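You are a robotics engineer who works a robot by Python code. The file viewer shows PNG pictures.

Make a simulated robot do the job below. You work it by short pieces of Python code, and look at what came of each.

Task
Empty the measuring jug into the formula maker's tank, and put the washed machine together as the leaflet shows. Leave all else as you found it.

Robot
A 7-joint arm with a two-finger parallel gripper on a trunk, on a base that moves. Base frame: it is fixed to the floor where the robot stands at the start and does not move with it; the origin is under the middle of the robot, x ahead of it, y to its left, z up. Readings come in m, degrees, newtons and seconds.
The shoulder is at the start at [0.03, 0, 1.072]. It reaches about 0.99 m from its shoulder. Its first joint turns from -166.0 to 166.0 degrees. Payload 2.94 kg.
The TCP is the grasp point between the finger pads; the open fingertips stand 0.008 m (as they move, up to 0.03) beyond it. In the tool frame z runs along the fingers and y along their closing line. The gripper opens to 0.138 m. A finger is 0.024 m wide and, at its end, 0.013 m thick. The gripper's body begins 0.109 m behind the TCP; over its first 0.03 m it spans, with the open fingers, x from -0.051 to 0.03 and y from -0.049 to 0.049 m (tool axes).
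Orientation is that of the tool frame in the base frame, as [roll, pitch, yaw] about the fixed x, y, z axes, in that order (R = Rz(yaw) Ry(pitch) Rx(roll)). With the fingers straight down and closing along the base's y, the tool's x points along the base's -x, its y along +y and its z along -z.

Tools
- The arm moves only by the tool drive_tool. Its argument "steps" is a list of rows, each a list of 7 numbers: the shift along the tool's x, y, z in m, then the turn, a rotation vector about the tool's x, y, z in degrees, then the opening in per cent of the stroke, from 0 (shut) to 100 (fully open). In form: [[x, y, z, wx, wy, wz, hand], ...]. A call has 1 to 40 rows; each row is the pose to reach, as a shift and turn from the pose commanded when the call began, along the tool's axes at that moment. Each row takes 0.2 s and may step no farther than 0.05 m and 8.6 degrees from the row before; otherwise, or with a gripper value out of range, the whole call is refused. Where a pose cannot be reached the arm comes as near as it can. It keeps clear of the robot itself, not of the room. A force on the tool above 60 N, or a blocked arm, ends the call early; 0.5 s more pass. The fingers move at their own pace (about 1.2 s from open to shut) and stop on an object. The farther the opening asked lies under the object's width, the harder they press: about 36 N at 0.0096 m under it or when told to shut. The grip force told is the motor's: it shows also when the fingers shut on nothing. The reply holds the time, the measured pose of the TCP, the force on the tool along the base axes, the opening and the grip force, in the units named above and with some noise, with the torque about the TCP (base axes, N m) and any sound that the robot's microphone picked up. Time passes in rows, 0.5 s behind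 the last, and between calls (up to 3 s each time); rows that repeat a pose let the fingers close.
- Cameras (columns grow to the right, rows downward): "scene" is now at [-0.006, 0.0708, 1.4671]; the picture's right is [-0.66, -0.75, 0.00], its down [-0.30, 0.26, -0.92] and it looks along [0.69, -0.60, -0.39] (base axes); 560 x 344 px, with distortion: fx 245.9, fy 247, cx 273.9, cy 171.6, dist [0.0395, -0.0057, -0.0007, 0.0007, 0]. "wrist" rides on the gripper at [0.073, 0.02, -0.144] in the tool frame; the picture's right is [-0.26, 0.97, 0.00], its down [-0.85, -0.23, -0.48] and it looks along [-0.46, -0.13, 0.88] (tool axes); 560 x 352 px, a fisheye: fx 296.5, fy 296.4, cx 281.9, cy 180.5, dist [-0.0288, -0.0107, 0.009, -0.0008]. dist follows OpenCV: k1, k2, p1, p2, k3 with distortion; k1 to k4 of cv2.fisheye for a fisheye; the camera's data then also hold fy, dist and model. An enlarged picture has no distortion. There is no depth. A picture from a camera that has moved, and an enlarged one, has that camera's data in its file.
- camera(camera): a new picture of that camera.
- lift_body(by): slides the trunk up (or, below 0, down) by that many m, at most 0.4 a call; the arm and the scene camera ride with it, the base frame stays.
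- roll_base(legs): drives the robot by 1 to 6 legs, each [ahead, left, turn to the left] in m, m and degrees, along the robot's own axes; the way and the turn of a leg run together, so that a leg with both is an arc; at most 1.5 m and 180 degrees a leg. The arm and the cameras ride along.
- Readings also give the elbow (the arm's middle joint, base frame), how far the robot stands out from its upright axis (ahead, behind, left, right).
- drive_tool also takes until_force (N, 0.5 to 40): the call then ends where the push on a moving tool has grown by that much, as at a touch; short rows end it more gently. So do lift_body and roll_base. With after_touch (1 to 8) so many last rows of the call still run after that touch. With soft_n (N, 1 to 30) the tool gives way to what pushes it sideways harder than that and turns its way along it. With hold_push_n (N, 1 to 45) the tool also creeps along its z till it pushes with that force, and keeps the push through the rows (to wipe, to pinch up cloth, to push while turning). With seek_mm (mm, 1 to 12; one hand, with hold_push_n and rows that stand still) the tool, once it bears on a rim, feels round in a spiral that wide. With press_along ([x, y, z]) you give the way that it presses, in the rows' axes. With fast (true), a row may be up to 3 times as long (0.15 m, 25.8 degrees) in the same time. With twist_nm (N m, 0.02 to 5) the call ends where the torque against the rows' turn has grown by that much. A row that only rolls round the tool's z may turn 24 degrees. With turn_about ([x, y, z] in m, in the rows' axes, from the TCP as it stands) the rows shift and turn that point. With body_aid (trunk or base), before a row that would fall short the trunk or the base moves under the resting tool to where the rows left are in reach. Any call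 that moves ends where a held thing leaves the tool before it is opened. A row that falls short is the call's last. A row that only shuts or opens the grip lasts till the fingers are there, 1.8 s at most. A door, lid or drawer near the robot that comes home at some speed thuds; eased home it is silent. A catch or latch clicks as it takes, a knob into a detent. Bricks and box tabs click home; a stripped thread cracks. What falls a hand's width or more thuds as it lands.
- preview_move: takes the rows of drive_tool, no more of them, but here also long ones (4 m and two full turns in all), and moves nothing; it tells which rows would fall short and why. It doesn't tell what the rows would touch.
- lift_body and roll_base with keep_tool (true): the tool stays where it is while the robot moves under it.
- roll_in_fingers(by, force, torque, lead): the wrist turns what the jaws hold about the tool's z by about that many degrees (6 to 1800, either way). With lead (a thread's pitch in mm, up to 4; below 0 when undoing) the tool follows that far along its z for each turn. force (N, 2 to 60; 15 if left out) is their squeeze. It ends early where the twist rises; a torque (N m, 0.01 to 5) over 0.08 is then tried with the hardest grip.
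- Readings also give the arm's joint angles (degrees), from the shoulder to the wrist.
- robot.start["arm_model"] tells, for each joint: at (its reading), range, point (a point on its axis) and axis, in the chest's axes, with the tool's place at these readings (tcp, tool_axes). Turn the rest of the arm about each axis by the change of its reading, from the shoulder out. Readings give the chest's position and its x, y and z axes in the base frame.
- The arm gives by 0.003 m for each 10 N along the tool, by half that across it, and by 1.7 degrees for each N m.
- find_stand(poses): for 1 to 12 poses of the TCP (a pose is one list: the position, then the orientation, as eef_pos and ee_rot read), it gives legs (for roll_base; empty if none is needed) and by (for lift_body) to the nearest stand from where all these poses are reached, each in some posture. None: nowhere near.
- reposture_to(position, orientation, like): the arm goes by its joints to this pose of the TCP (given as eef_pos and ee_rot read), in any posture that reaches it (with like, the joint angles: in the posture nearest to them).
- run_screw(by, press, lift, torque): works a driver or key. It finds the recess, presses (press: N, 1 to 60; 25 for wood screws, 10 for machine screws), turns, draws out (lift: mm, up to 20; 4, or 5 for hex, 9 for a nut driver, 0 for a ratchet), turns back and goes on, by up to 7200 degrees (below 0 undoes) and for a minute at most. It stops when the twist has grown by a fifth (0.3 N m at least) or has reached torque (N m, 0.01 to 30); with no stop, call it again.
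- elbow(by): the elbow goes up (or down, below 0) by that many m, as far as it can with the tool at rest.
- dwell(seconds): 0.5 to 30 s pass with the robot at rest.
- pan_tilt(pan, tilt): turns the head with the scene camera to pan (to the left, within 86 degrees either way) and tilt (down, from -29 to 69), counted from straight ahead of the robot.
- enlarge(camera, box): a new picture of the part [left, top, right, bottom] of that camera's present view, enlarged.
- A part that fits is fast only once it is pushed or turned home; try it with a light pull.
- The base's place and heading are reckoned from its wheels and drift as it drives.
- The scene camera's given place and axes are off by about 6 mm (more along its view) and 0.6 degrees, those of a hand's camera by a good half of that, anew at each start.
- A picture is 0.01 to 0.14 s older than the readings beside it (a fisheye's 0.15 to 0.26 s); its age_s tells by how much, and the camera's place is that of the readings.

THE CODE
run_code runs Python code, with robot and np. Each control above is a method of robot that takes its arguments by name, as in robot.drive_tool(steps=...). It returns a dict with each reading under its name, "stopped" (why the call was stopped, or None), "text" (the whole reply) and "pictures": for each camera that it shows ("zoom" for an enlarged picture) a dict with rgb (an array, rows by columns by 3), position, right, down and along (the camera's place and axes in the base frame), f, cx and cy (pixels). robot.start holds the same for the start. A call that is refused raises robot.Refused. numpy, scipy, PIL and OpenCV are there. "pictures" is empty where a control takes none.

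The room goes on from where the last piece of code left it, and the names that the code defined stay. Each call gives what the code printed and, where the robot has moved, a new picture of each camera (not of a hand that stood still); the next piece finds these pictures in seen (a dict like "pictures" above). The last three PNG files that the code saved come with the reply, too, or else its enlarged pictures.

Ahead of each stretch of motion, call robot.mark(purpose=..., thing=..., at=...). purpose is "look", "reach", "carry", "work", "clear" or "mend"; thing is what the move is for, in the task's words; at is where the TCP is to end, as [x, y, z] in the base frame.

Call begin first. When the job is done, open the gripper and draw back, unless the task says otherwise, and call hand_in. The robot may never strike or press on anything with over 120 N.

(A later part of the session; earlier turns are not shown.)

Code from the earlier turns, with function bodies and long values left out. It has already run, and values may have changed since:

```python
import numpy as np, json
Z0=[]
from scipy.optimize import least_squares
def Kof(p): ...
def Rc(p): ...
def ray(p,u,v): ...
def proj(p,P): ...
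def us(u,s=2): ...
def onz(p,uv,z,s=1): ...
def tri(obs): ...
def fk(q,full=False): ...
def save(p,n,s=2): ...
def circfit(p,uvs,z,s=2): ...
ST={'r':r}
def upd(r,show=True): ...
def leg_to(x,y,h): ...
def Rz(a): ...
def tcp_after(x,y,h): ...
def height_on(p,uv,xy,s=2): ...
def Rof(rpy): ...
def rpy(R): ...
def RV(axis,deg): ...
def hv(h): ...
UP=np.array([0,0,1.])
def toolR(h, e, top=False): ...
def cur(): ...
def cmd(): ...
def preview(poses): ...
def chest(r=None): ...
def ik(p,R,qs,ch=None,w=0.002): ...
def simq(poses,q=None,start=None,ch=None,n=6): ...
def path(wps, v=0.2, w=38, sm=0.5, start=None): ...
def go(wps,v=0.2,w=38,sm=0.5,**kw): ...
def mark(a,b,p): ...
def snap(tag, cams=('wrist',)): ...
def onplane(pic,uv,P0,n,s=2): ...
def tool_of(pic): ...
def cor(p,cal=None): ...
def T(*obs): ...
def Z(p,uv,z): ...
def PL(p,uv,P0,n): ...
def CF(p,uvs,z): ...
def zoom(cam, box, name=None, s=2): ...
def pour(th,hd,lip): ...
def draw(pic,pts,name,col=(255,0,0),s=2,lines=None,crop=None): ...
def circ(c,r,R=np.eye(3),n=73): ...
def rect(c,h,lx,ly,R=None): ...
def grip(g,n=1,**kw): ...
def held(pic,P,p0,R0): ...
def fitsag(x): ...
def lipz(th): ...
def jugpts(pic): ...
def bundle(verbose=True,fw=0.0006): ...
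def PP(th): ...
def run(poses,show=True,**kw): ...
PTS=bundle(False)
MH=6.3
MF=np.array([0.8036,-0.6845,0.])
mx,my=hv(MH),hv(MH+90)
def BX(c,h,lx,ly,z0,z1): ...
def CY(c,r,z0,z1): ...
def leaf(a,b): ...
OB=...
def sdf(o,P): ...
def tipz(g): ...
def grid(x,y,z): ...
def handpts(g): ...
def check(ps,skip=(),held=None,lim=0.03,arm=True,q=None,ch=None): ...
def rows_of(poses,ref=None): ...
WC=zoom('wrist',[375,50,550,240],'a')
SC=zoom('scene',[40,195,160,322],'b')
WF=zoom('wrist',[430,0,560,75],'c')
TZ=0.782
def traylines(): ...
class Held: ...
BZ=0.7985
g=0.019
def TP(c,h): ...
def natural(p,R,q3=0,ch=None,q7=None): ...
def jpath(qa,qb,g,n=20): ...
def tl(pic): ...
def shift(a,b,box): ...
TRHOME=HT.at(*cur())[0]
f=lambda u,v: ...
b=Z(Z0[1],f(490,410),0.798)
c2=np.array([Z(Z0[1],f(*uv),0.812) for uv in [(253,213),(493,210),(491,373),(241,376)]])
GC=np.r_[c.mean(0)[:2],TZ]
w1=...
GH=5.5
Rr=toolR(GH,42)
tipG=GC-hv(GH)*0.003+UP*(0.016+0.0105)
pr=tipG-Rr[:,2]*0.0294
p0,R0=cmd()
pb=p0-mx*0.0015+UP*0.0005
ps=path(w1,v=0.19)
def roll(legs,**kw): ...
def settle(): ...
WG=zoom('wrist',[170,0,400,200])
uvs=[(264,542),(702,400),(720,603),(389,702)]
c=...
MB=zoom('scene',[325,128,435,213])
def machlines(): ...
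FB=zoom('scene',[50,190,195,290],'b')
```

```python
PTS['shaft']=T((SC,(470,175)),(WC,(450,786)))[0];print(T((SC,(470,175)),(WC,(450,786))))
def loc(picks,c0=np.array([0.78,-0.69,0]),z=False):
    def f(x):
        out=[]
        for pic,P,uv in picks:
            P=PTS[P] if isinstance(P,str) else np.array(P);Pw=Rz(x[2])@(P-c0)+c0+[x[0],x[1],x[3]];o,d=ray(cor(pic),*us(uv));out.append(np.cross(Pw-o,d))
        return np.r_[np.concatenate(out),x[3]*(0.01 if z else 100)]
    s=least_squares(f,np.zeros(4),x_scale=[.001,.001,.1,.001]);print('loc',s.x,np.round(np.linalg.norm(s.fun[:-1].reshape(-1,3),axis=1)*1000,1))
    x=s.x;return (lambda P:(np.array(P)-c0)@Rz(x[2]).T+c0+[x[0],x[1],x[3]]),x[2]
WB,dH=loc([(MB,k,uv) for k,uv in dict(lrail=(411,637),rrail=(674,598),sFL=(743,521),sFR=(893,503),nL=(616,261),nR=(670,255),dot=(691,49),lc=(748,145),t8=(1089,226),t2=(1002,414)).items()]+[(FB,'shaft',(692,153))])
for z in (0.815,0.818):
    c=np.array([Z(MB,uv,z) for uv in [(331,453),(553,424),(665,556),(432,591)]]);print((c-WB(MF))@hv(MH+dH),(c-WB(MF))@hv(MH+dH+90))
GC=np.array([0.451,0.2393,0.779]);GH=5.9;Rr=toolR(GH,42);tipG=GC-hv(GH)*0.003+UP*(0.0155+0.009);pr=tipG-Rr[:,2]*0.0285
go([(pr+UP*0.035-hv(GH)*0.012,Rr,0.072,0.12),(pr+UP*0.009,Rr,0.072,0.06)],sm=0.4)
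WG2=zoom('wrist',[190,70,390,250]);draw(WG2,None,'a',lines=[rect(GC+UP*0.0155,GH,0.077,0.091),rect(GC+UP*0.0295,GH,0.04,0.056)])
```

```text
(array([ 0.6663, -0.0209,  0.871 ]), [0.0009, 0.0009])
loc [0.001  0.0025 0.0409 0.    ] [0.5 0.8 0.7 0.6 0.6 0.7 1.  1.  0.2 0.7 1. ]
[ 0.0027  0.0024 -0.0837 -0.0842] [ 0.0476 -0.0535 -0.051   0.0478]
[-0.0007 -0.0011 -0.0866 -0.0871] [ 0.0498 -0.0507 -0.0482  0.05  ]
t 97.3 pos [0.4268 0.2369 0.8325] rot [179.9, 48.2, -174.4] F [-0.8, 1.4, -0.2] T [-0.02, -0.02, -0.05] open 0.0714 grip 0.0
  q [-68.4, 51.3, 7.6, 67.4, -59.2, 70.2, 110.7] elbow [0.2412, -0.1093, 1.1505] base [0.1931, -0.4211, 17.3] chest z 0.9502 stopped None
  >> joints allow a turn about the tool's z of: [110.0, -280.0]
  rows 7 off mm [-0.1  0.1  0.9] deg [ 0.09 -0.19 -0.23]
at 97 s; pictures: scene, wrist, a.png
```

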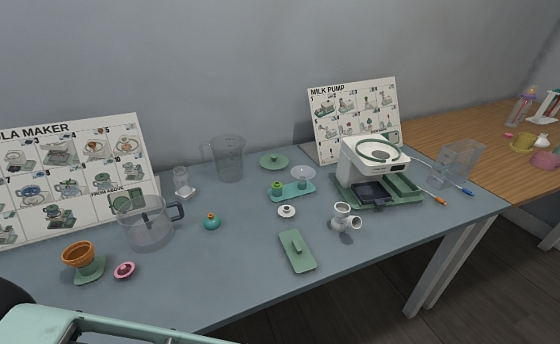

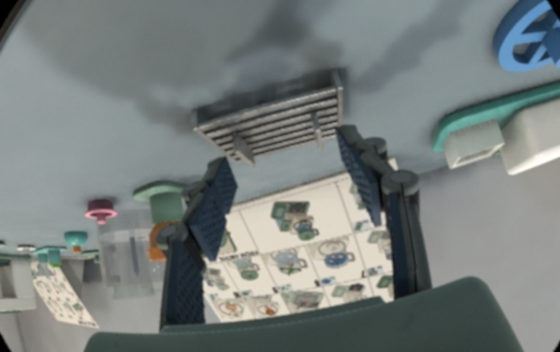

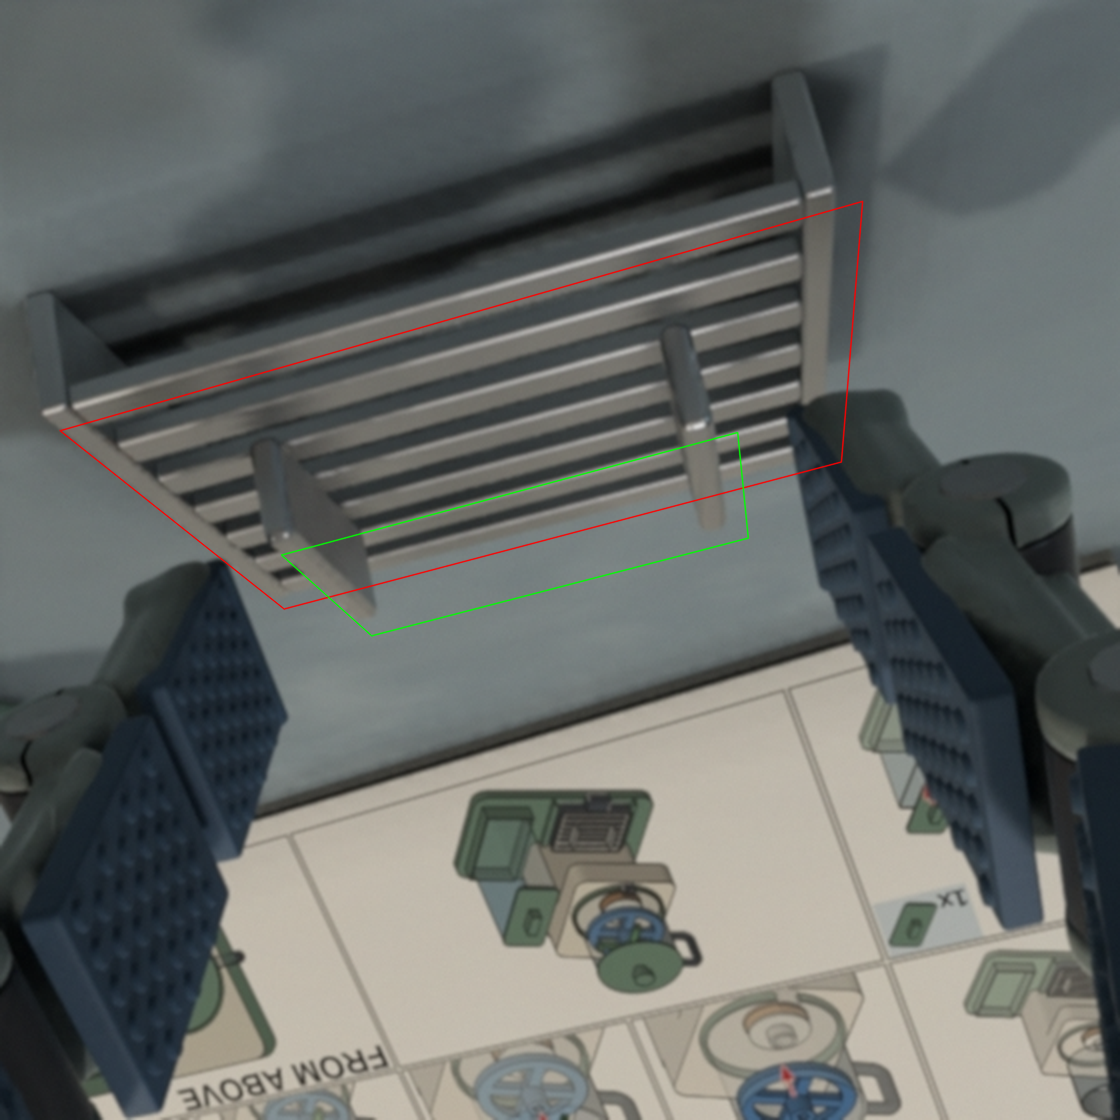

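```python
uvs=[(42,415),(834,187),(288,594)];fin=[(272,540),(714,425),(725,527),(371,617)]
for z in (0.7945,0.7925,0.7905):
    c=np.array([Z(WG2,uv,z) for uv in uvs]);c2=np.array([Z(WG2,uv,z+0.014) for uv in fin])
    print(z,(c[1]+c[2])/2,np.linalg.norm(c[1]-c[0]),np.linalg.norm(c[2]-c[0]),np.degrees(np.arctan2(*(c[1]-c[0])[1::-1])),np.degrees(np.arctan2(*(c[2]-c[0])[1::-1])),c2.mean(0),np.linalg.norm(c2-np.roll(c2,1,0),axis=1))
print(T((WG,(264,542)),(WG2,(42,415))),T((WG,(702,400)),(WG2,(834,187))))
```

```text
0.7945 [0.4458 0.2386 0.7945] 0.08777583976352704 0.07536529392621719 95.91032885422815 7.944998737320687 [0.445  0.2381 0.8085] [0.037  0.0528 0.0367 0.0507]
0.7925 [0.4504 0.2386 0.7925] 0.08998943568555272 0.07726591154203015 95.91032885422814 7.944998737320706 [0.4505 0.238  0.8065] [0.0381 0.0544 0.0378 0.0523]
0.7905 [0.4549 0.2387 0.7905] 0.09220303160757834 0.0791665291578431 95.91032885422814 7.944998737320703 [0.456  0.238  0.8045] [0.0393 0.056  0.0389 0.0538]
(array([0.4206, 0.1884, 0.7912]), [0.0012, 0.0012]) (array([0.4217, 0.2828, 0.7841]), [0.0008, 0.0008])
at 97 s; pictures: none, as the robot has not moved
```

```python
GC=np.array([0.4504,0.2384,0.777]);tipG=GC-hv(GH)*0.003+UP*(0.0155+0.0095);pr=tipG-Rr[:,2]*0.0297
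go([(pr,Rr,0.072,0.02)],sm=0.1,until_force=3)
g=0.044;grip(g,1)
WG3=zoom('wrist',[180,80,390,250]);draw(WG3,None,'a',lines=[rect(GC+UP*0.0155,GH,0.0773,0.090),rect(GC+UP*0.0295,GH,0.038,0.054)])
```

```text
t 98.2 pos [0.4244 0.2337 0.8226] rot [179.9, 48.3, -174.4] F [-0.1, -0.2, 0.8] T [0.01, -0.03, -0.02] open 0.0714 grip 0.0
  q [-68.8, 51.9, 7.4, 67.9, -59.4, 69.7, 111.9] elbow [0.2395, -0.1061, 1.1474] base [0.1931, -0.421, 17.3] chest z 0.9502 stopped None
  >> joints allow a turn about the tool's z of: [60.0, -280.0]
  rows 3 off mm [-1.1 -2.1  0.7] deg [ 0.1  -0.29 -0.23]
t 99.0 pos [0.4247 0.234  0.823 ] rot [179.9, 48.3, -174.4] F [-0.8, 1.0, 1.2] T [0.0, 0.0, -0.01] open 0.056 grip 35.5
  q [-68.8, 51.9, 7.4, 68.0, -59.4, 69.7, 111.9] elbow [0.2395, -0.1061, 1.1474] base [0.1931, -0.421, 17.3] chest z 0.9494 stopped None
  >> mean force: [0.0, 0.11, 0.87]
  >> joints allow a turn about the tool's z of: [60.0, -280.0]
  rows 1 off mm [-0.8 -1.8  1.1] deg [ 0.1  -0.29 -0.23]
at 99 s; pictures: scene, wrist, a.png
```

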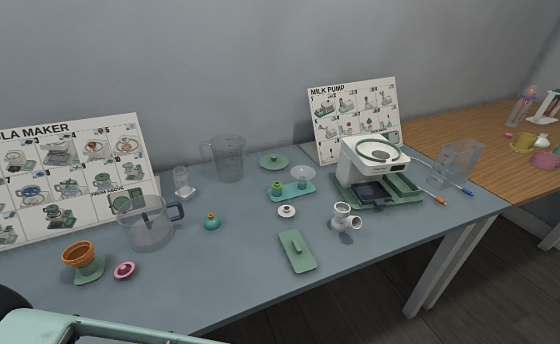

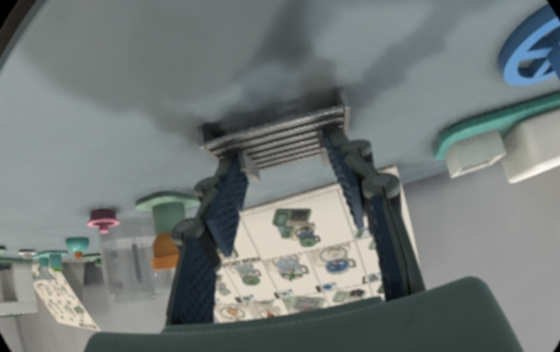

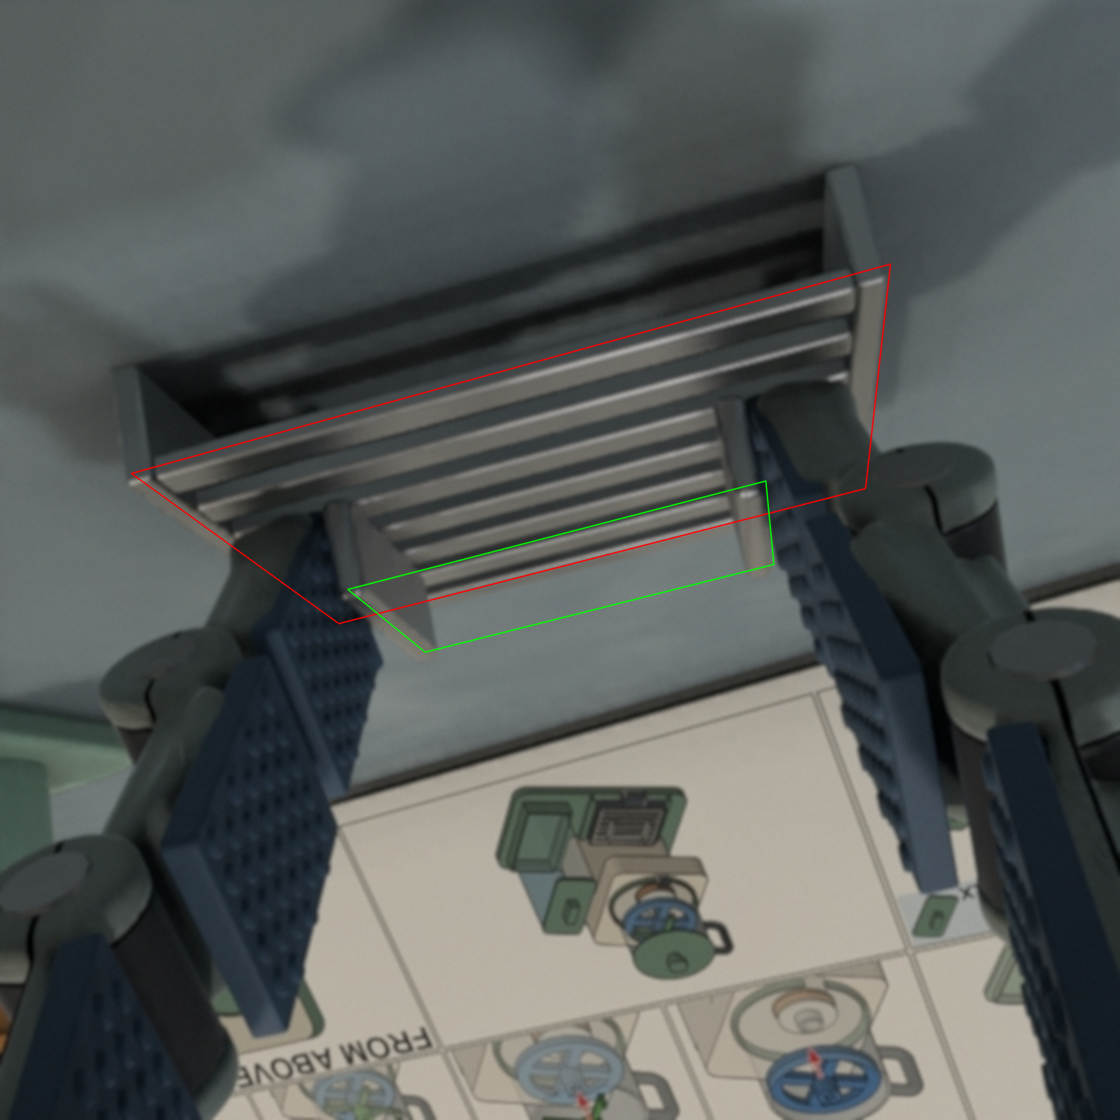

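```python
for z in (0.7925,0.7935):
    c=np.array([Z(WG3,uv,z) for uv in [(127,485),(886,278)]]);print(z,c.mean(0)+hv(GH)*0.0386,np.linalg.norm(c[1]-c[0]),np.degrees(np.arctan2(*(c[1]-c[0])[1::-1])),height_on(cor(WG3),(852,165),c[1]))
c=np.array([Z(WG3,uv,0.7932) for uv in [(127,485),(886,278)]]);GC=c.mean(0)+hv(GH)*0.0386-UP*0.015
HG=Held(GC,np.degrees(np.arctan2(*(c[1]-c[0])[1::-1]))-90,*tool_of(WG3));print(HG.c)
Gpts=HG.pts(grid([-.0386,0,.0386],[-.045,0,.045],[0,.015]))
def GP(c,h): return (*HG.tool(c,h),g)
MFB=WB(MF);TC=MFB-mx*0.0438+UP*BZ
OB['tray']=BX(TC,MH,0.087,0.098,BZ,0.8175)
wps=[GP(GC+UP*0.04,GH)+(0.1,),GP([0.47,0.08,0.9],GH),GP([0.56,-0.3,0.92],GH),GP([0.635,-0.56,0.91],MH),GP(TC-mx*0.12+UP*0.08,MH),GP(TC-mx*0.07+UP*0.035,MH)+(0.12,),GP(TC-mx*0.012+UP*0.028,MH)+(0.07,)]
ps=path(wps,v=0.18);q=check(ps,held=(0.056,Gpts),skip=('table',));preview(ps);
```

```text
0.7925 [0.4535 0.2376 0.7925] 0.09164553945194052 95.65086194843899 [0.4106 0.2792 0.7778]
0.7935 [0.4514 0.2377 0.7935] 0.09036021405397081 95.65086194843896 [0.4085 0.2786 0.779 ]
[0.014  0.0002 0.0498]
rows 39 near {'head': (0.0169, 38), 'spout': (0.025, 28), 'tray': (0.009, 38), 'mbase': (0.0275, 38), 'col': (0.0159, 38)}
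  ik err 0.0201 q end [-60. -83. -79. 116. -86.  49.  10.] min [-68. -84. -79.  68. -86.  49.   3.] max [-44.  51.   8. 147. -58.  73. 112.]
would fall short: row 18, 19, 20, 21, 22, 23, 24, 25, 26, 27, 28, 29, 30, 31, 32, 33, 34, 35, 36, 37, 38, 39 (row 18: joint 4 at its end (1 is at the shoulder); short by 0.034 m and 0.0 degrees; another posture of the arm reaches the last pose; with body_aid the robot looks for a place from which the rows are in reach)
at 99 s; pictures: scene, wrist
```

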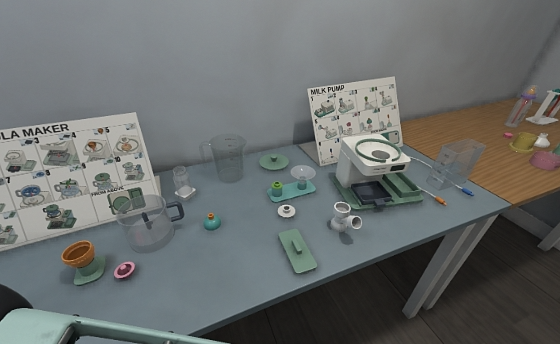

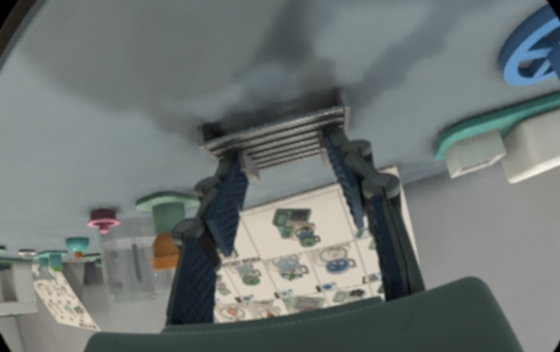

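```python
tail=[GP(TC-mx*0.12+UP*0.08,MH),GP(TC-mx*0.07+UP*0.035,MH)+(0.12,),GP(TC-mx*0.012+UP*0.028,MH)+(0.07,)]
opts=[[GP([0.49,0.1,0.91],10),GP([0.6,-0.12,0.95],12),GP([0.67,-0.35,0.95],MH),GP([0.655,-0.55,0.925],0)],
[GP([0.49,0.12,0.91],GH),GP([0.64,-0.1,0.96],GH),GP([0.72,-0.33,0.96],GH),GP([0.665,-0.53,0.93],GH)]]
for o in opts:
    wps=[GP(GC+UP*0.04,GH)+(0.1,)]+o+tail
    ps=path(wps,v=0.2);q=check(ps,held=(0.056,Gpts),skip=('table',));preview(ps[1:]+[GP(TC+UP*0.002,MH)]);
```

```text
rows 38 near {'funnel': (0.0297, 5), 'head': (0.0169, 37), 'tray': (0.009, 37), 'mbase': (0.0275, 37), 'col': (0.0159, 37)}
  ik err 0.0 q end [-58. -68. -88. 116. -74.  35.   6.] min [-68. -71. -88.  68. -74.  31.  -3.] max [-35.  52.   8. 141. -59.  71. 111.]
every row is in reach
rows 38 near {'head': (0.0103, 26), 'tray': (0.009, 37), 'mbase': (0.0275, 37), 'col': (0.0159, 37)}
  ik err 0.0 q end [-58. -63. -91. 116. -68.  30.   3.] min [-68. -67. -91.  68. -68.  24.  -6.] max [-37.  51.   8. 137. -53.  71. 111.]
every row is in reach
at 99 s; pictures: scene, wrist
```

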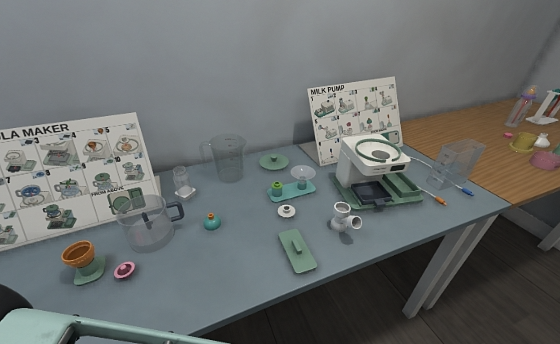

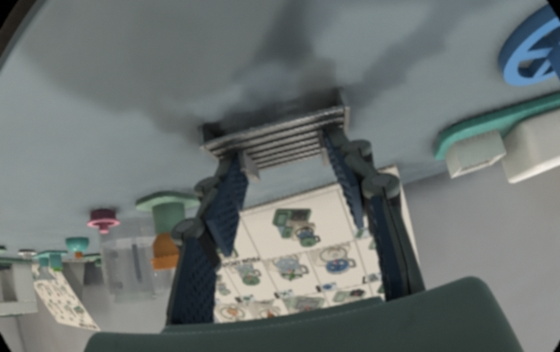

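```python
wps=[GP(GC+UP*0.04,GH)+(0.1,)]+opts[0]+tail[:2]+[GP(TC-mx*0.008+UP*0.027,MH)+(0.06,)]
mark('carry','grille',GP(TC+UP*0.002,MH)[0])
run(path(wps,v=0.2))
WG4=zoom('wrist',[170,70,390,230])
def gl(w):
    c,R=HG.at(*tool_of(w));return [rect(c+R[:,2]*0.015,0,0.0773,0.0905,R),rect(TC+UP*0.019,MH,0.087,0.099),rect(c,0,0.0773,0.0905,R)]
draw(WG4,None,'a',lines=gl(WG4))
SG4=zoom('scene',[340,160,410,212]);draw(SG4,None,'b',lines=gl(WG4))
```

```text
t 107.9 pos [ 0.7219 -0.6926  0.872 ] rot [-179.8, 48.2, -173.8] F [-0.2, 0.6, 0.1] T [0.02, 0.03, 0.02] open 0.056 grip 35.4
  q [-57.9, -62.8, -91.3, 115.5, -68.2, 29.3, 3.2] elbow [0.1743, -0.7292, 1.1166] base [0.1931, -0.421, 17.3] chest z 0.9497 stopped None
  >> joints allow a turn about the tool's z of: [280.0, -180.0]
  rows 39 off mm [-3.6 -1.7  2.9] deg [-0.13  0.04 -0.27]
at 108 s; pictures: scene, wrist, a.png, b.png
```

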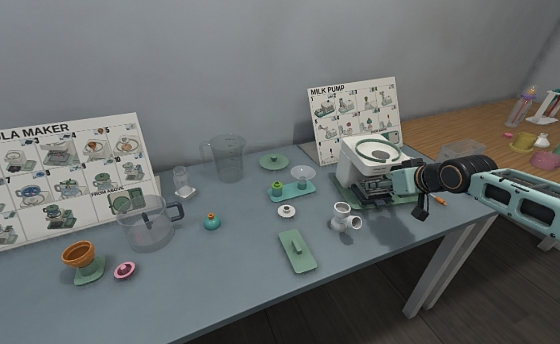

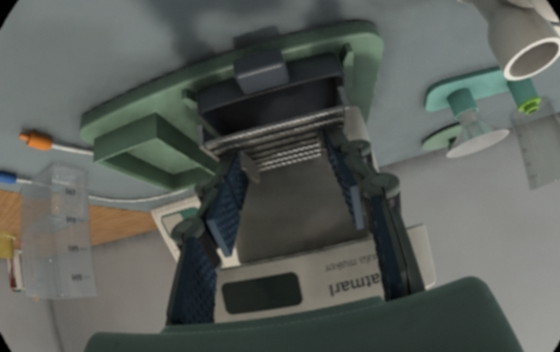

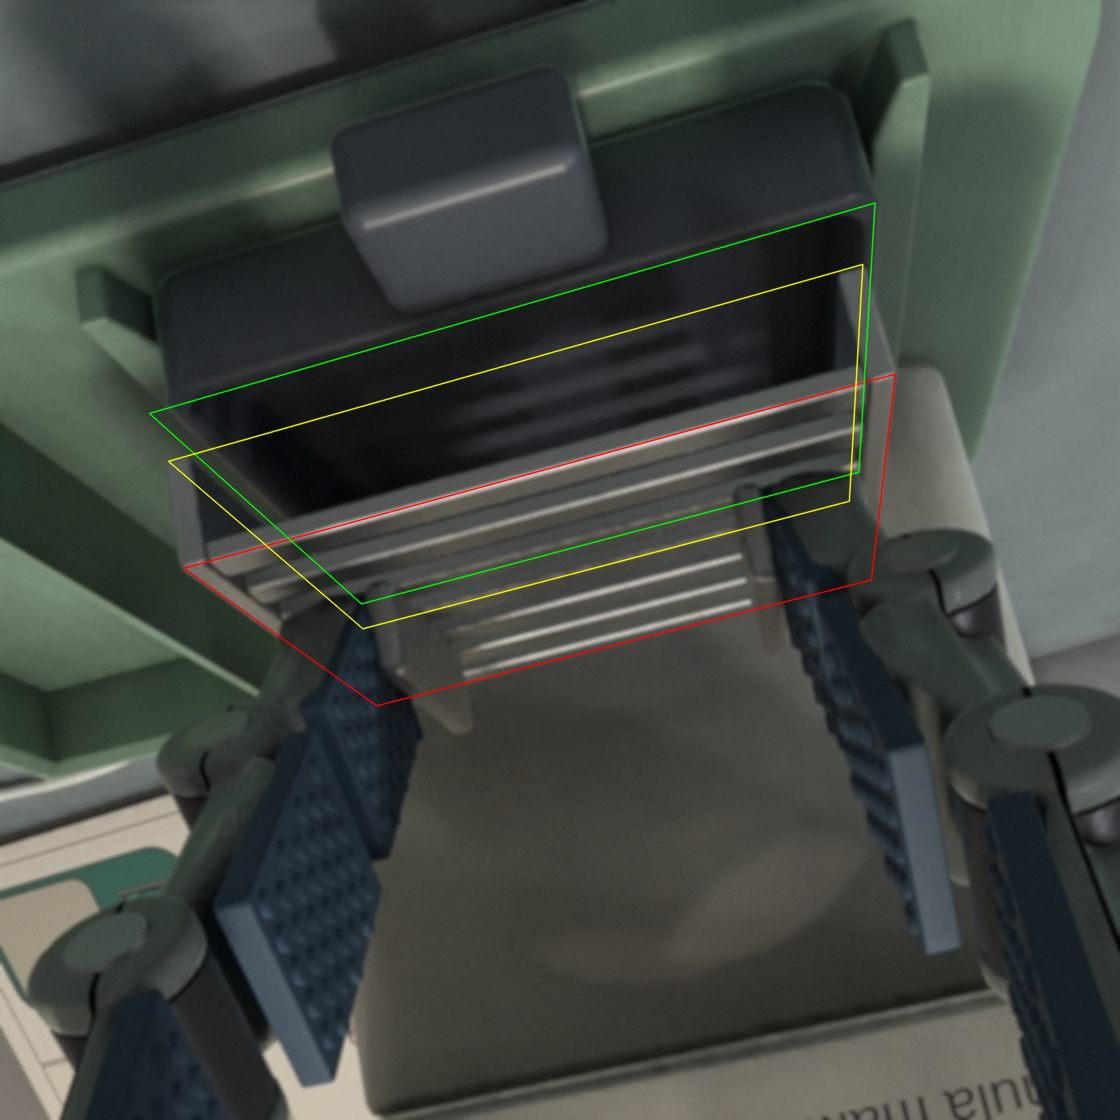

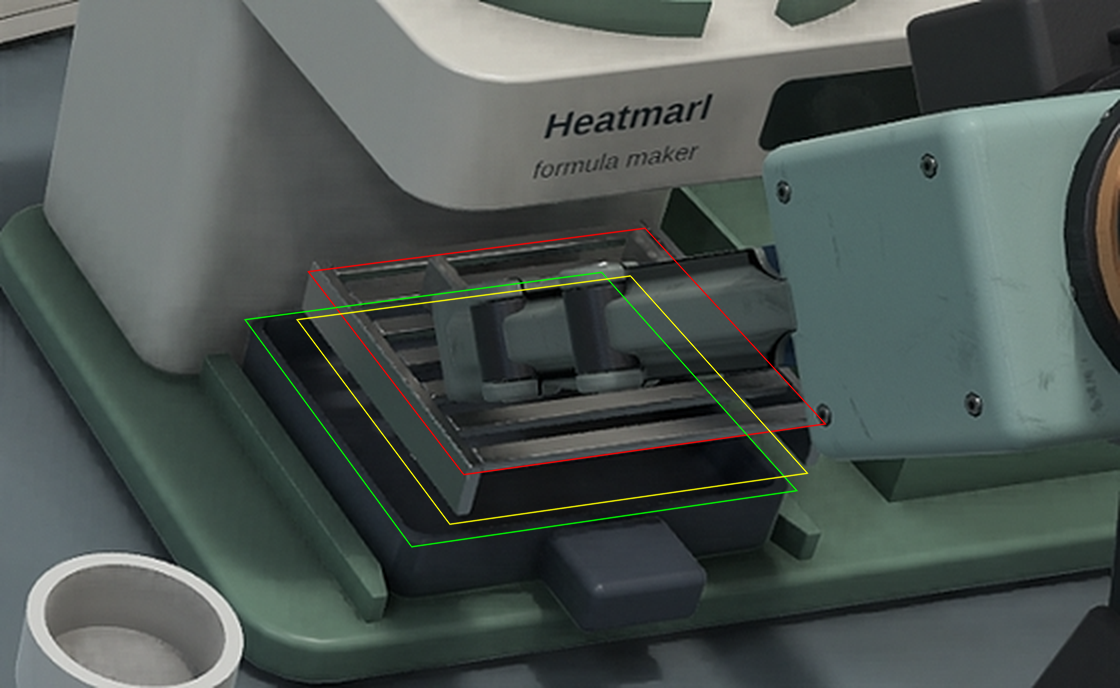

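```python
def handoff(wp,sp):
    # true hand = read hand + d ; wp: fixed world points in wrist pictures, sp: held points (by the reading) in scene pictures
    def f(d):
        out=[]
        for pic,P,uv in wp: o,r_=ray(cor(pic),*us(uv));out.append(np.cross(P-o-d,r_))
        for pic,P,uv in sp: o,r_=ray(cor(pic),*us(uv));out.append(np.cross(P+d-o,r_))
        return np.concatenate(out)
    s=least_squares(f,np.zeros(3),x_scale=0.001);print('hand off mm',s.x*1000,np.round(np.linalg.norm(s.fun.reshape(-1,3),axis=1)*1000,1));return s.x
Ls=gl(WG4)
lt,rt=Z(SG4,(374,620),0.7985),Z(SG4,(807,559),0.7985)
tabs=[Z(SG4,uv,0.8145) for uv in [(590,593),(709,574)]]
print(lt,rt,WB(PTS['lrail']),WB(PTS['rrail']),tabs)
d=handoff([(WG4,lt,(900,20)),(WG4,rt,(88,268))],[(SG4,Ls[0][0],(311,261)),(SG4,Ls[0][3],(468,471)),(SG4,Ls[2][3],(454,515)),(SG4,Ls[0][1],(651,220))])
c=np.array([Z(SG4,uv,0.8175) for uv in [(247,317),(412,547),(798,488)]]);print('tray',(c-TC)@mx,(c-TC)@my)
c=np.array([Z(WG4,uv,0.8175-d[2]) for uv in [(185,410),(862,213)]])+d;print('tray inner front by wrist',(c-TC)@mx,(c-TC)@my)
gc,gR=HG.at(*tool_of(WG4));print('grille',(gc+d-TC)@mx,(gc+d-TC)@my,(gc+d-TC)[2],rpy(gR))
```

```text
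[ 0.7084 -0.6358  0.7985] [ 0.7195 -0.7469  0.7985] [ 0.7087 -0.6359  0.7989] [ 0.7201 -0.7467  0.7999] [array([ 0.6965, -0.679 ,  0.8145]), array([ 0.7002, -0.7091,  0.8145])]
hand off mm [ 1.0911 -1.4513  1.5039] [0.6 0.7 0.7 1.3 0.2 0.3]
tray [ 0.0442 -0.0437 -0.0429] [ 0.0485  0.0494 -0.0503]
tray inner front by wrist [-0.0383 -0.0386] [-0.0477  0.0468]
grille -0.009217374163316621 -0.001913583350278487 0.031240016198381793 [-0.094  -0.0014  6.0404]
at 108 s; pictures: none, as the robot has not moved
```

```python
ST['cmd']=tool_of(WG4);p0,R0=cmd();R1=Rz(0.25)@R0
p1=p0+mx*0.0098+my*0.0013
go([(p1-UP*0.005,R1,g,0.025),(p1-UP*0.033,R1,g,0.022)],sm=0.2,until_force=4)
print('down mm',(p0-cur()[0])[2]*1000)
SG5=zoom('scene',[340,160,410,212],'a')
```

```text
t 110.5 pos [ 0.7332 -0.6896  0.8429] rot [180.0, 48.4, -173.4] F [-1.4, -0.1, -0.5] T [0.03, 0.0, 0.0] open 0.056 grip 35.9
  q [-60.9, -64.0, -95.8, 115.3, -72.4, 26.1, 5.5] elbow [0.1891, -0.7334, 1.1049] base [0.1931, -0.4211, 17.3] chest z 0.9497 stopped stopped in row 10: the force on the tool changed by as much as was asked; the commanded pose now lies on the row's line, as far along as the tool got
  >> joints allow a turn about the tool's z of: [280.0, -180.0]
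  >> stopped in row 10: the force on the tool changed by as much as was asked; the commanded pose now lies on the row's line, as far along as the tool got
down mm 28.92353387142521
at 110 s; pictures: scene, wrist, a.png
```

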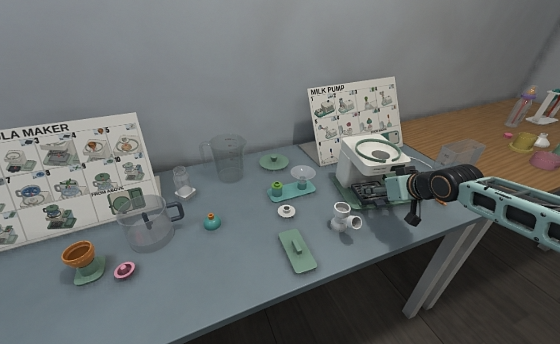

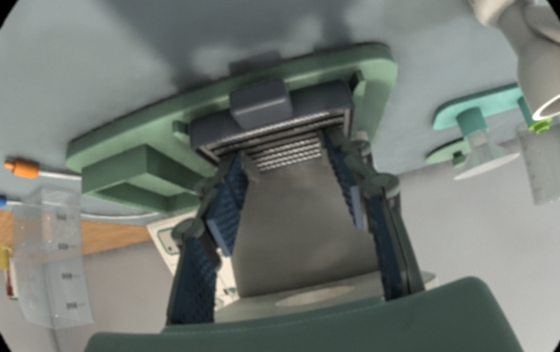

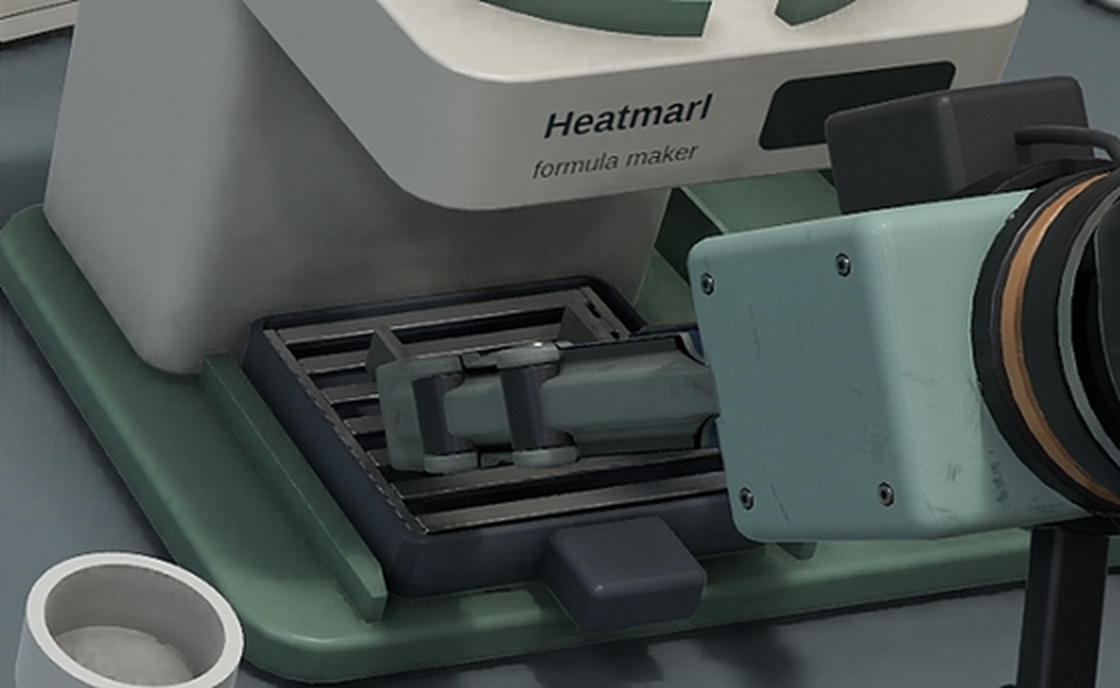

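```python
def circ3(obs,c0,r0,fixr=None,fixz=None):
    # level circle from edge points in several pictures
    def f(x):
        z=x[2] if fixz is None else fixz;r=x[3] if fixr is None else fixr;out=[]
        for pic,uvs in obs:
            q=cor(pic);C=circ([x[0],x[1],z],r,n=1441)
            for uv in uvs:
                o,d=ray(q,*us(uv));e=np.linalg.norm(np.cross(C-o,d),axis=1).min();P=o+d*(z-o[2])/d[2]
                out.append(e*np.sign(np.linalg.norm(P[:2]-x[:2])-r))
        return np.r_[out,1e-3*(x[2]-z),1e-3*(x[3]-r)]
    s=least_squares(f,np.r_[c0,r0],x_scale=0.001,diff_step=1e-4);print('circ',s.x,'max mm',np.round(np.abs(s.fun).max()*1000,2));return s.x
fu=circ3([(FB,[(152,450),(310,344),(350,385),(210,484),(290,456),(220,372)]),(WF,[(297,960),(350,1017),(850,431),(912,495),(600,553),(640,860)])],[0.56,0.09,0.86],0.025)
FU=fu[:3];Rf=toolR(25,90);pf=FU+UP*(0.030-0.008)
p0,R0=cmd();ST['g']=0.064
w1=[(p0-R0[:,2]*0.05-mx*0.005,R0,0.064,0.08),(p0-R0[:,2]*0.1-mx*0.03,R0,0.066,0.15),((0.62,-0.52,0.97),toolR(5,65),0.07),((0.6,-0.15,0.99),toolR(18,85),0.072),(pf+UP*0.075,Rf,0.072),(pf+UP*0.04,Rf,0.072,0.1)]
ps=path(w1);q=check(ps);preview(ps);ST['g']=g
```

```text
circ [0.5691 0.0941 0.8575 0.0274] max mm 2.45
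rows 31 near {'mbase': (0.0176, 0), 'head': (0.0297, 0), 'tray': (-0.0009, 0)}
  ik err 0.0 q end [-60.  47. -46.  57.  32.  87.  15.] min [-80. -66. -95.  54. -72.  26.  -3.] max [-41.  47. -46. 126.  32.  90.  25.]
every row is in reach
at 110 s; pictures: scene, wrist
```

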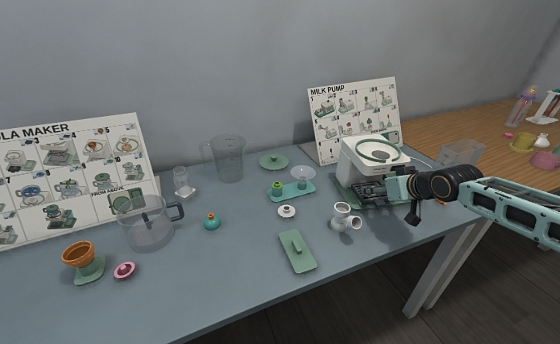

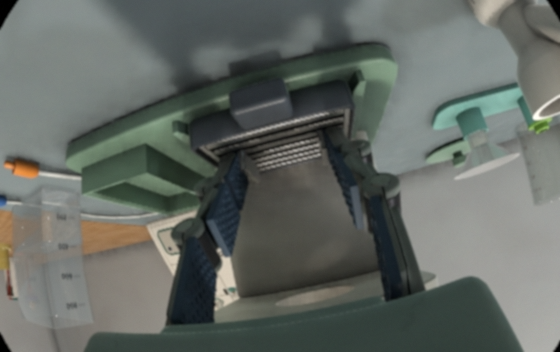

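```python
mark('clear','grille',w1[1][0])
run([(p0+UP*0.0005,R0,0.063)],show=False)
ps=path(w1)
run(ps[:8],show=False)
mark('reach','funnel',pf)
run(ps[8:]);settle()
WF2=zoom('wrist',[215,60,365,200],'a')
SG6=zoom('scene',[340,160,410,212],'b')
B1=snap('B1')
WC2=zoom('wrist',[60,110,260,310],'c')
```

```text
t 118.5 pos [0.5686 0.0924 0.9196] rot [179.9, 0.1, -154.7] F [0.0, 0.1, -0.5] T [0.0, -0.06, -0.03] open 0.0716 grip 0.0
  q [-61.2, 47.3, -49.3, 57.8, 34.0, 87.4, 13.2] elbow [0.3058, -0.1422, 1.1773] base [0.1931, -0.4211, 17.3] chest z 0.9515 stopped None
  >> joints allow a turn about the tool's z of: [170.0, -200.0]
  rows 23 off mm [-0.5 -1.7  0.1] deg [ 0.13 -0.05  0.3 ]
at 118 s; pictures: scene, wrist, a.png, b.png, c.png
```

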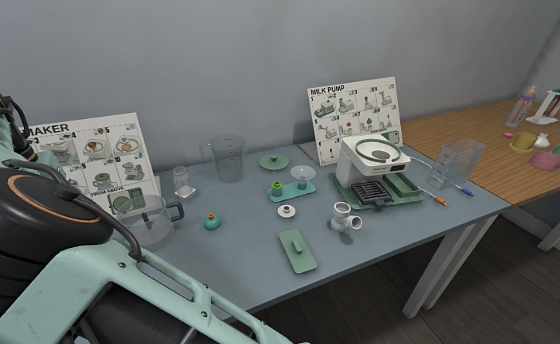

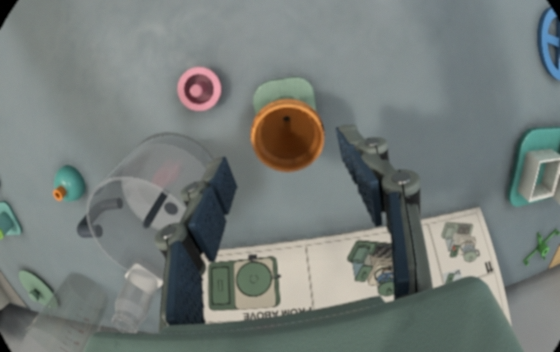

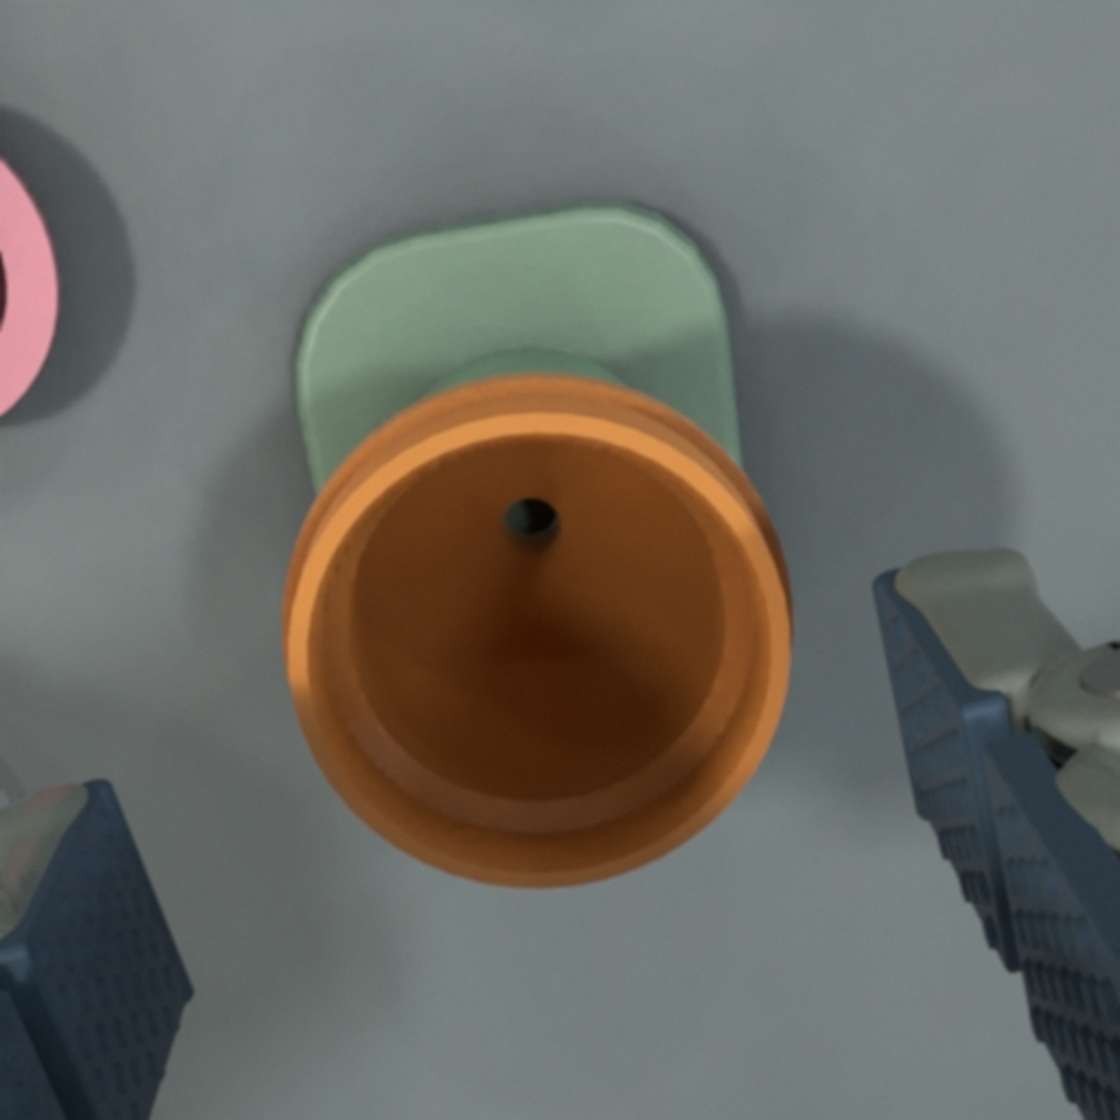

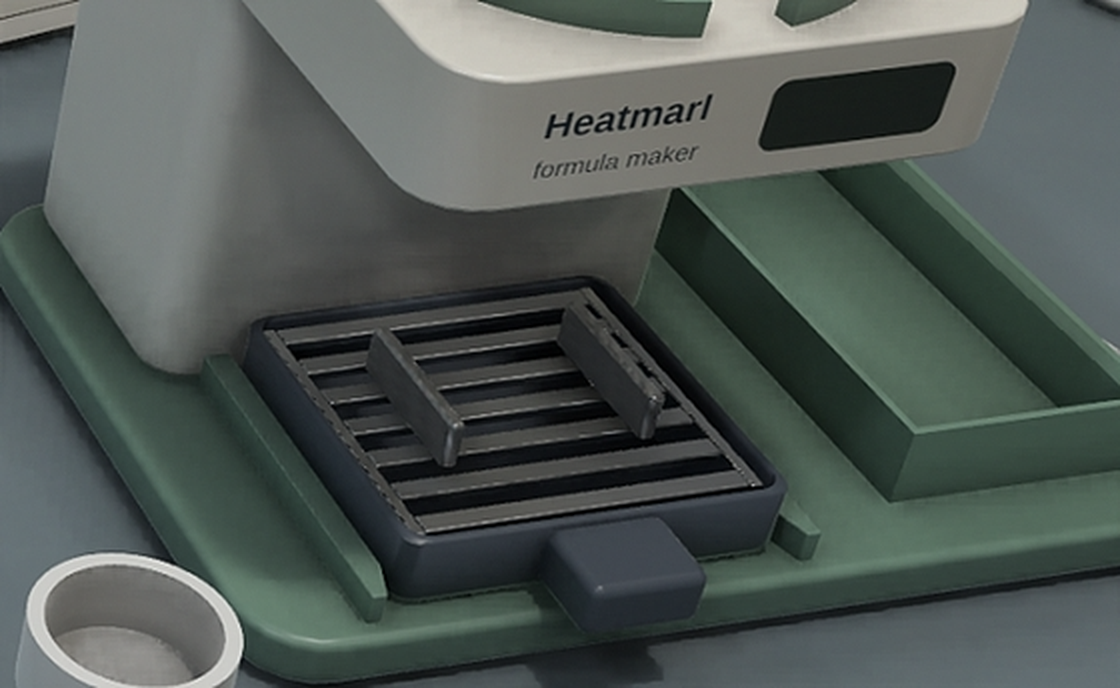

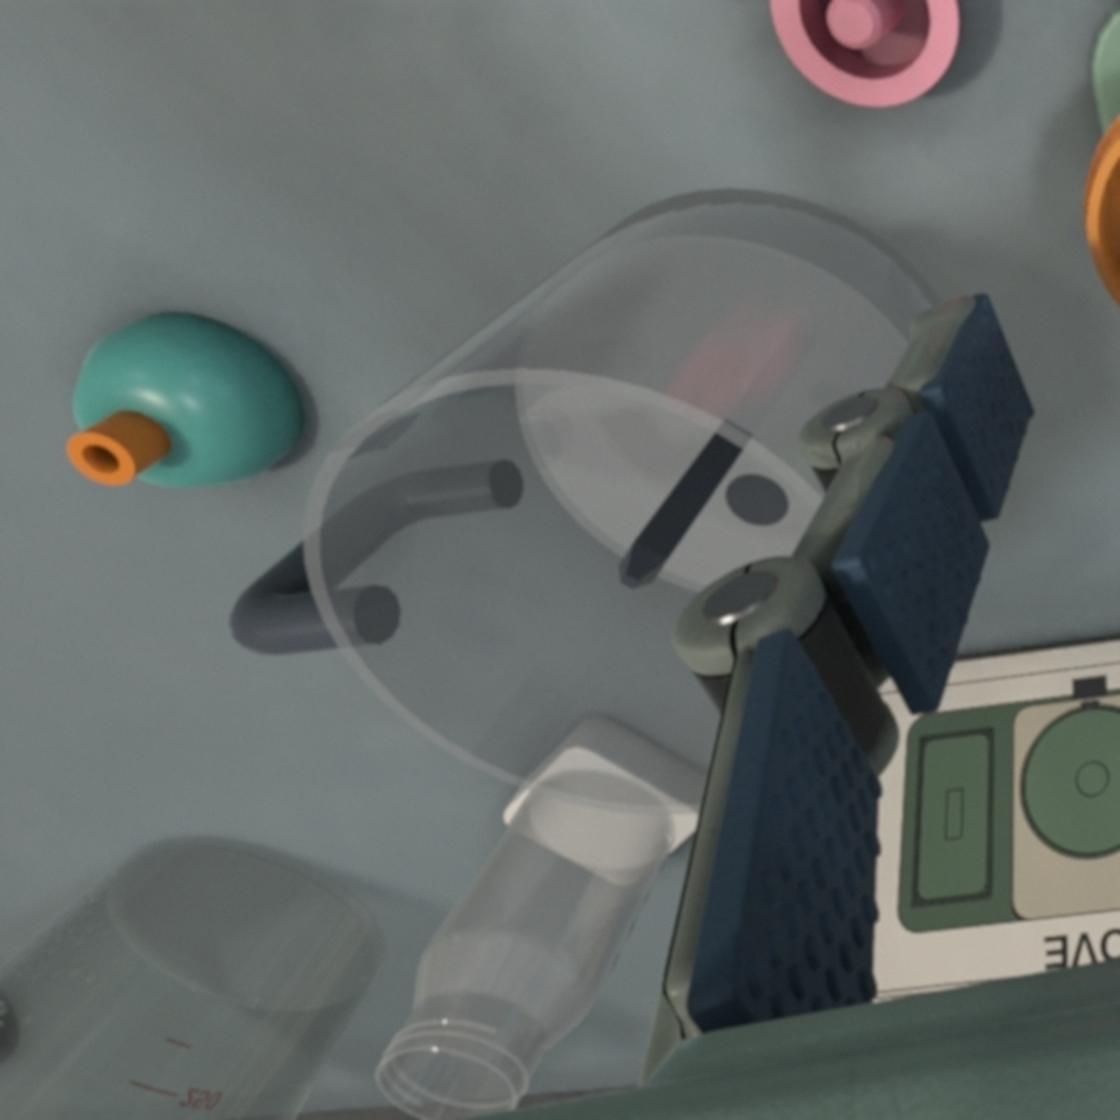

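```python
e2=[(287,650),(540,411),(790,650),(540,888),(365,478),(715,820)]
eB=[(152,450),(310,344),(350,380),(205,484),(290,456),(220,372)]
eW=[(297,960),(350,1017),(850,431),(912,495)]
circ3([(FB,eB),(WF2,e2)],FU,0.026)
circ3([(WF,eW),(WF2,e2)],FU,0.026)
for z in (0.854,0.858,0.862): print(z,CF(WF2,e2,z),CF(FB,eB,z),CF(WF,eW,z))
print('flange',CF(WF2,[(282,630),(540,374),(794,620),(365,440),(715,440)],0.848))
print('hole',[Z(WF2,(530,518),z) for z in (0.79,0.80)])
```

```text
circ [0.5666 0.0943 0.8595 0.0277] max mm 2.07
circ [0.5652 0.0946 0.8588 0.0271] max mm 1.79
0.854 (array([0.5664, 0.0961]), np.float64(0.027982348311458086), np.float64(0.00013295441978018394)) (array([0.5731, 0.0981]), np.float64(0.028167170301292777), np.float64(0.0004426499908813594)) (array([0.5723, 0.094 ]), np.float64(0.027995985793436786), np.float64(2.269898128337902e-05))
0.858 (array([0.565 , 0.0958]), np.float64(0.027457692086071277), np.float64(0.00013046158525167537)) (array([0.5697, 0.0946]), np.float64(0.02793176139085117), np.float64(0.00043895051553982656)) (array([0.5671, 0.0935]), np.float64(0.026844663398891095), np.float64(2.1765495825300935e-05))
0.862 (array([0.5635, 0.0954]), np.float64(0.026933035860689843), np.float64(0.00012796875072259087)) (array([0.5664, 0.0911]), np.float64(0.02769635248040371), np.float64(0.00043525104019302707)) (array([0.5619, 0.0931]), np.float64(0.025693341004354744), np.float64(2.0832010375462784e-05))
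flange (array([0.565 , 0.0959]), np.float64(0.029043529142650026), np.float64(5.927830444202309e-06))
hole [array([0.5684, 0.0967, 0.79  ]), array([0.5656, 0.096 , 0.8   ])]
at 118 s; pictures: none, as the robot has not moved
```

```python
FU=np.array([0.565,0.0958,0.858]);pf=FU+UP*(0.0297-0.0075)
go([(pf+UP*0.015,Rf,0.07,0.06),(pf,Rf,0.068,0.04)],sm=0.3)
g=0.049;grip(g,1)
WF3=zoom('wrist',[215,90,365,230]);draw(WF3,None,'a',lines=[circ(FU,0.0275),circ(FU-UP*0.01,0.029)])
```

```text
t 120.1 pos [0.5662 0.094  0.8815] rot [179.8, 0.0, -154.8] F [0.3, -0.8, 0.6] T [0.01, -0.01, -0.02] open 0.0688 grip 0.1
  q [-62.4, 48.2, -48.2, 62.7, 34.2, 82.2, 12.5] elbow [0.2985, -0.1373, 1.1726] base [0.1931, -0.4211, 17.3] chest z 0.9515 stopped None
  >> joints allow a turn about the tool's z of: [170.0, -200.0]
  rows 6 off mm [ 1.2 -1.8  1.3] deg [0.18 0.08 0.2 ]
t 120.6 pos [0.5662 0.0939 0.8817] rot [180.0, 0.1, -155.1] F [-0.5, 0.2, 0.6] T [-0.01, -0.03, 0.0] open 0.0546 grip 18.5
  q [-62.5, 48.2, -48.3, 62.7, 34.2, 82.2, 12.8] elbow [0.2985, -0.1373, 1.1726] base [0.1931, -0.4211, 17.3] chest z 0.9515 stopped None
  >> mean force: [-0.3, -0.33, 0.03]
  >> joints allow a turn about the tool's z of: [170.0, -200.0]
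  rows 1 off mm [ 1.2 -1.9  1.5] deg [ 0.04 -0.09 -0.1 ]
at 121 s; pictures: scene, wrist, a.png
```

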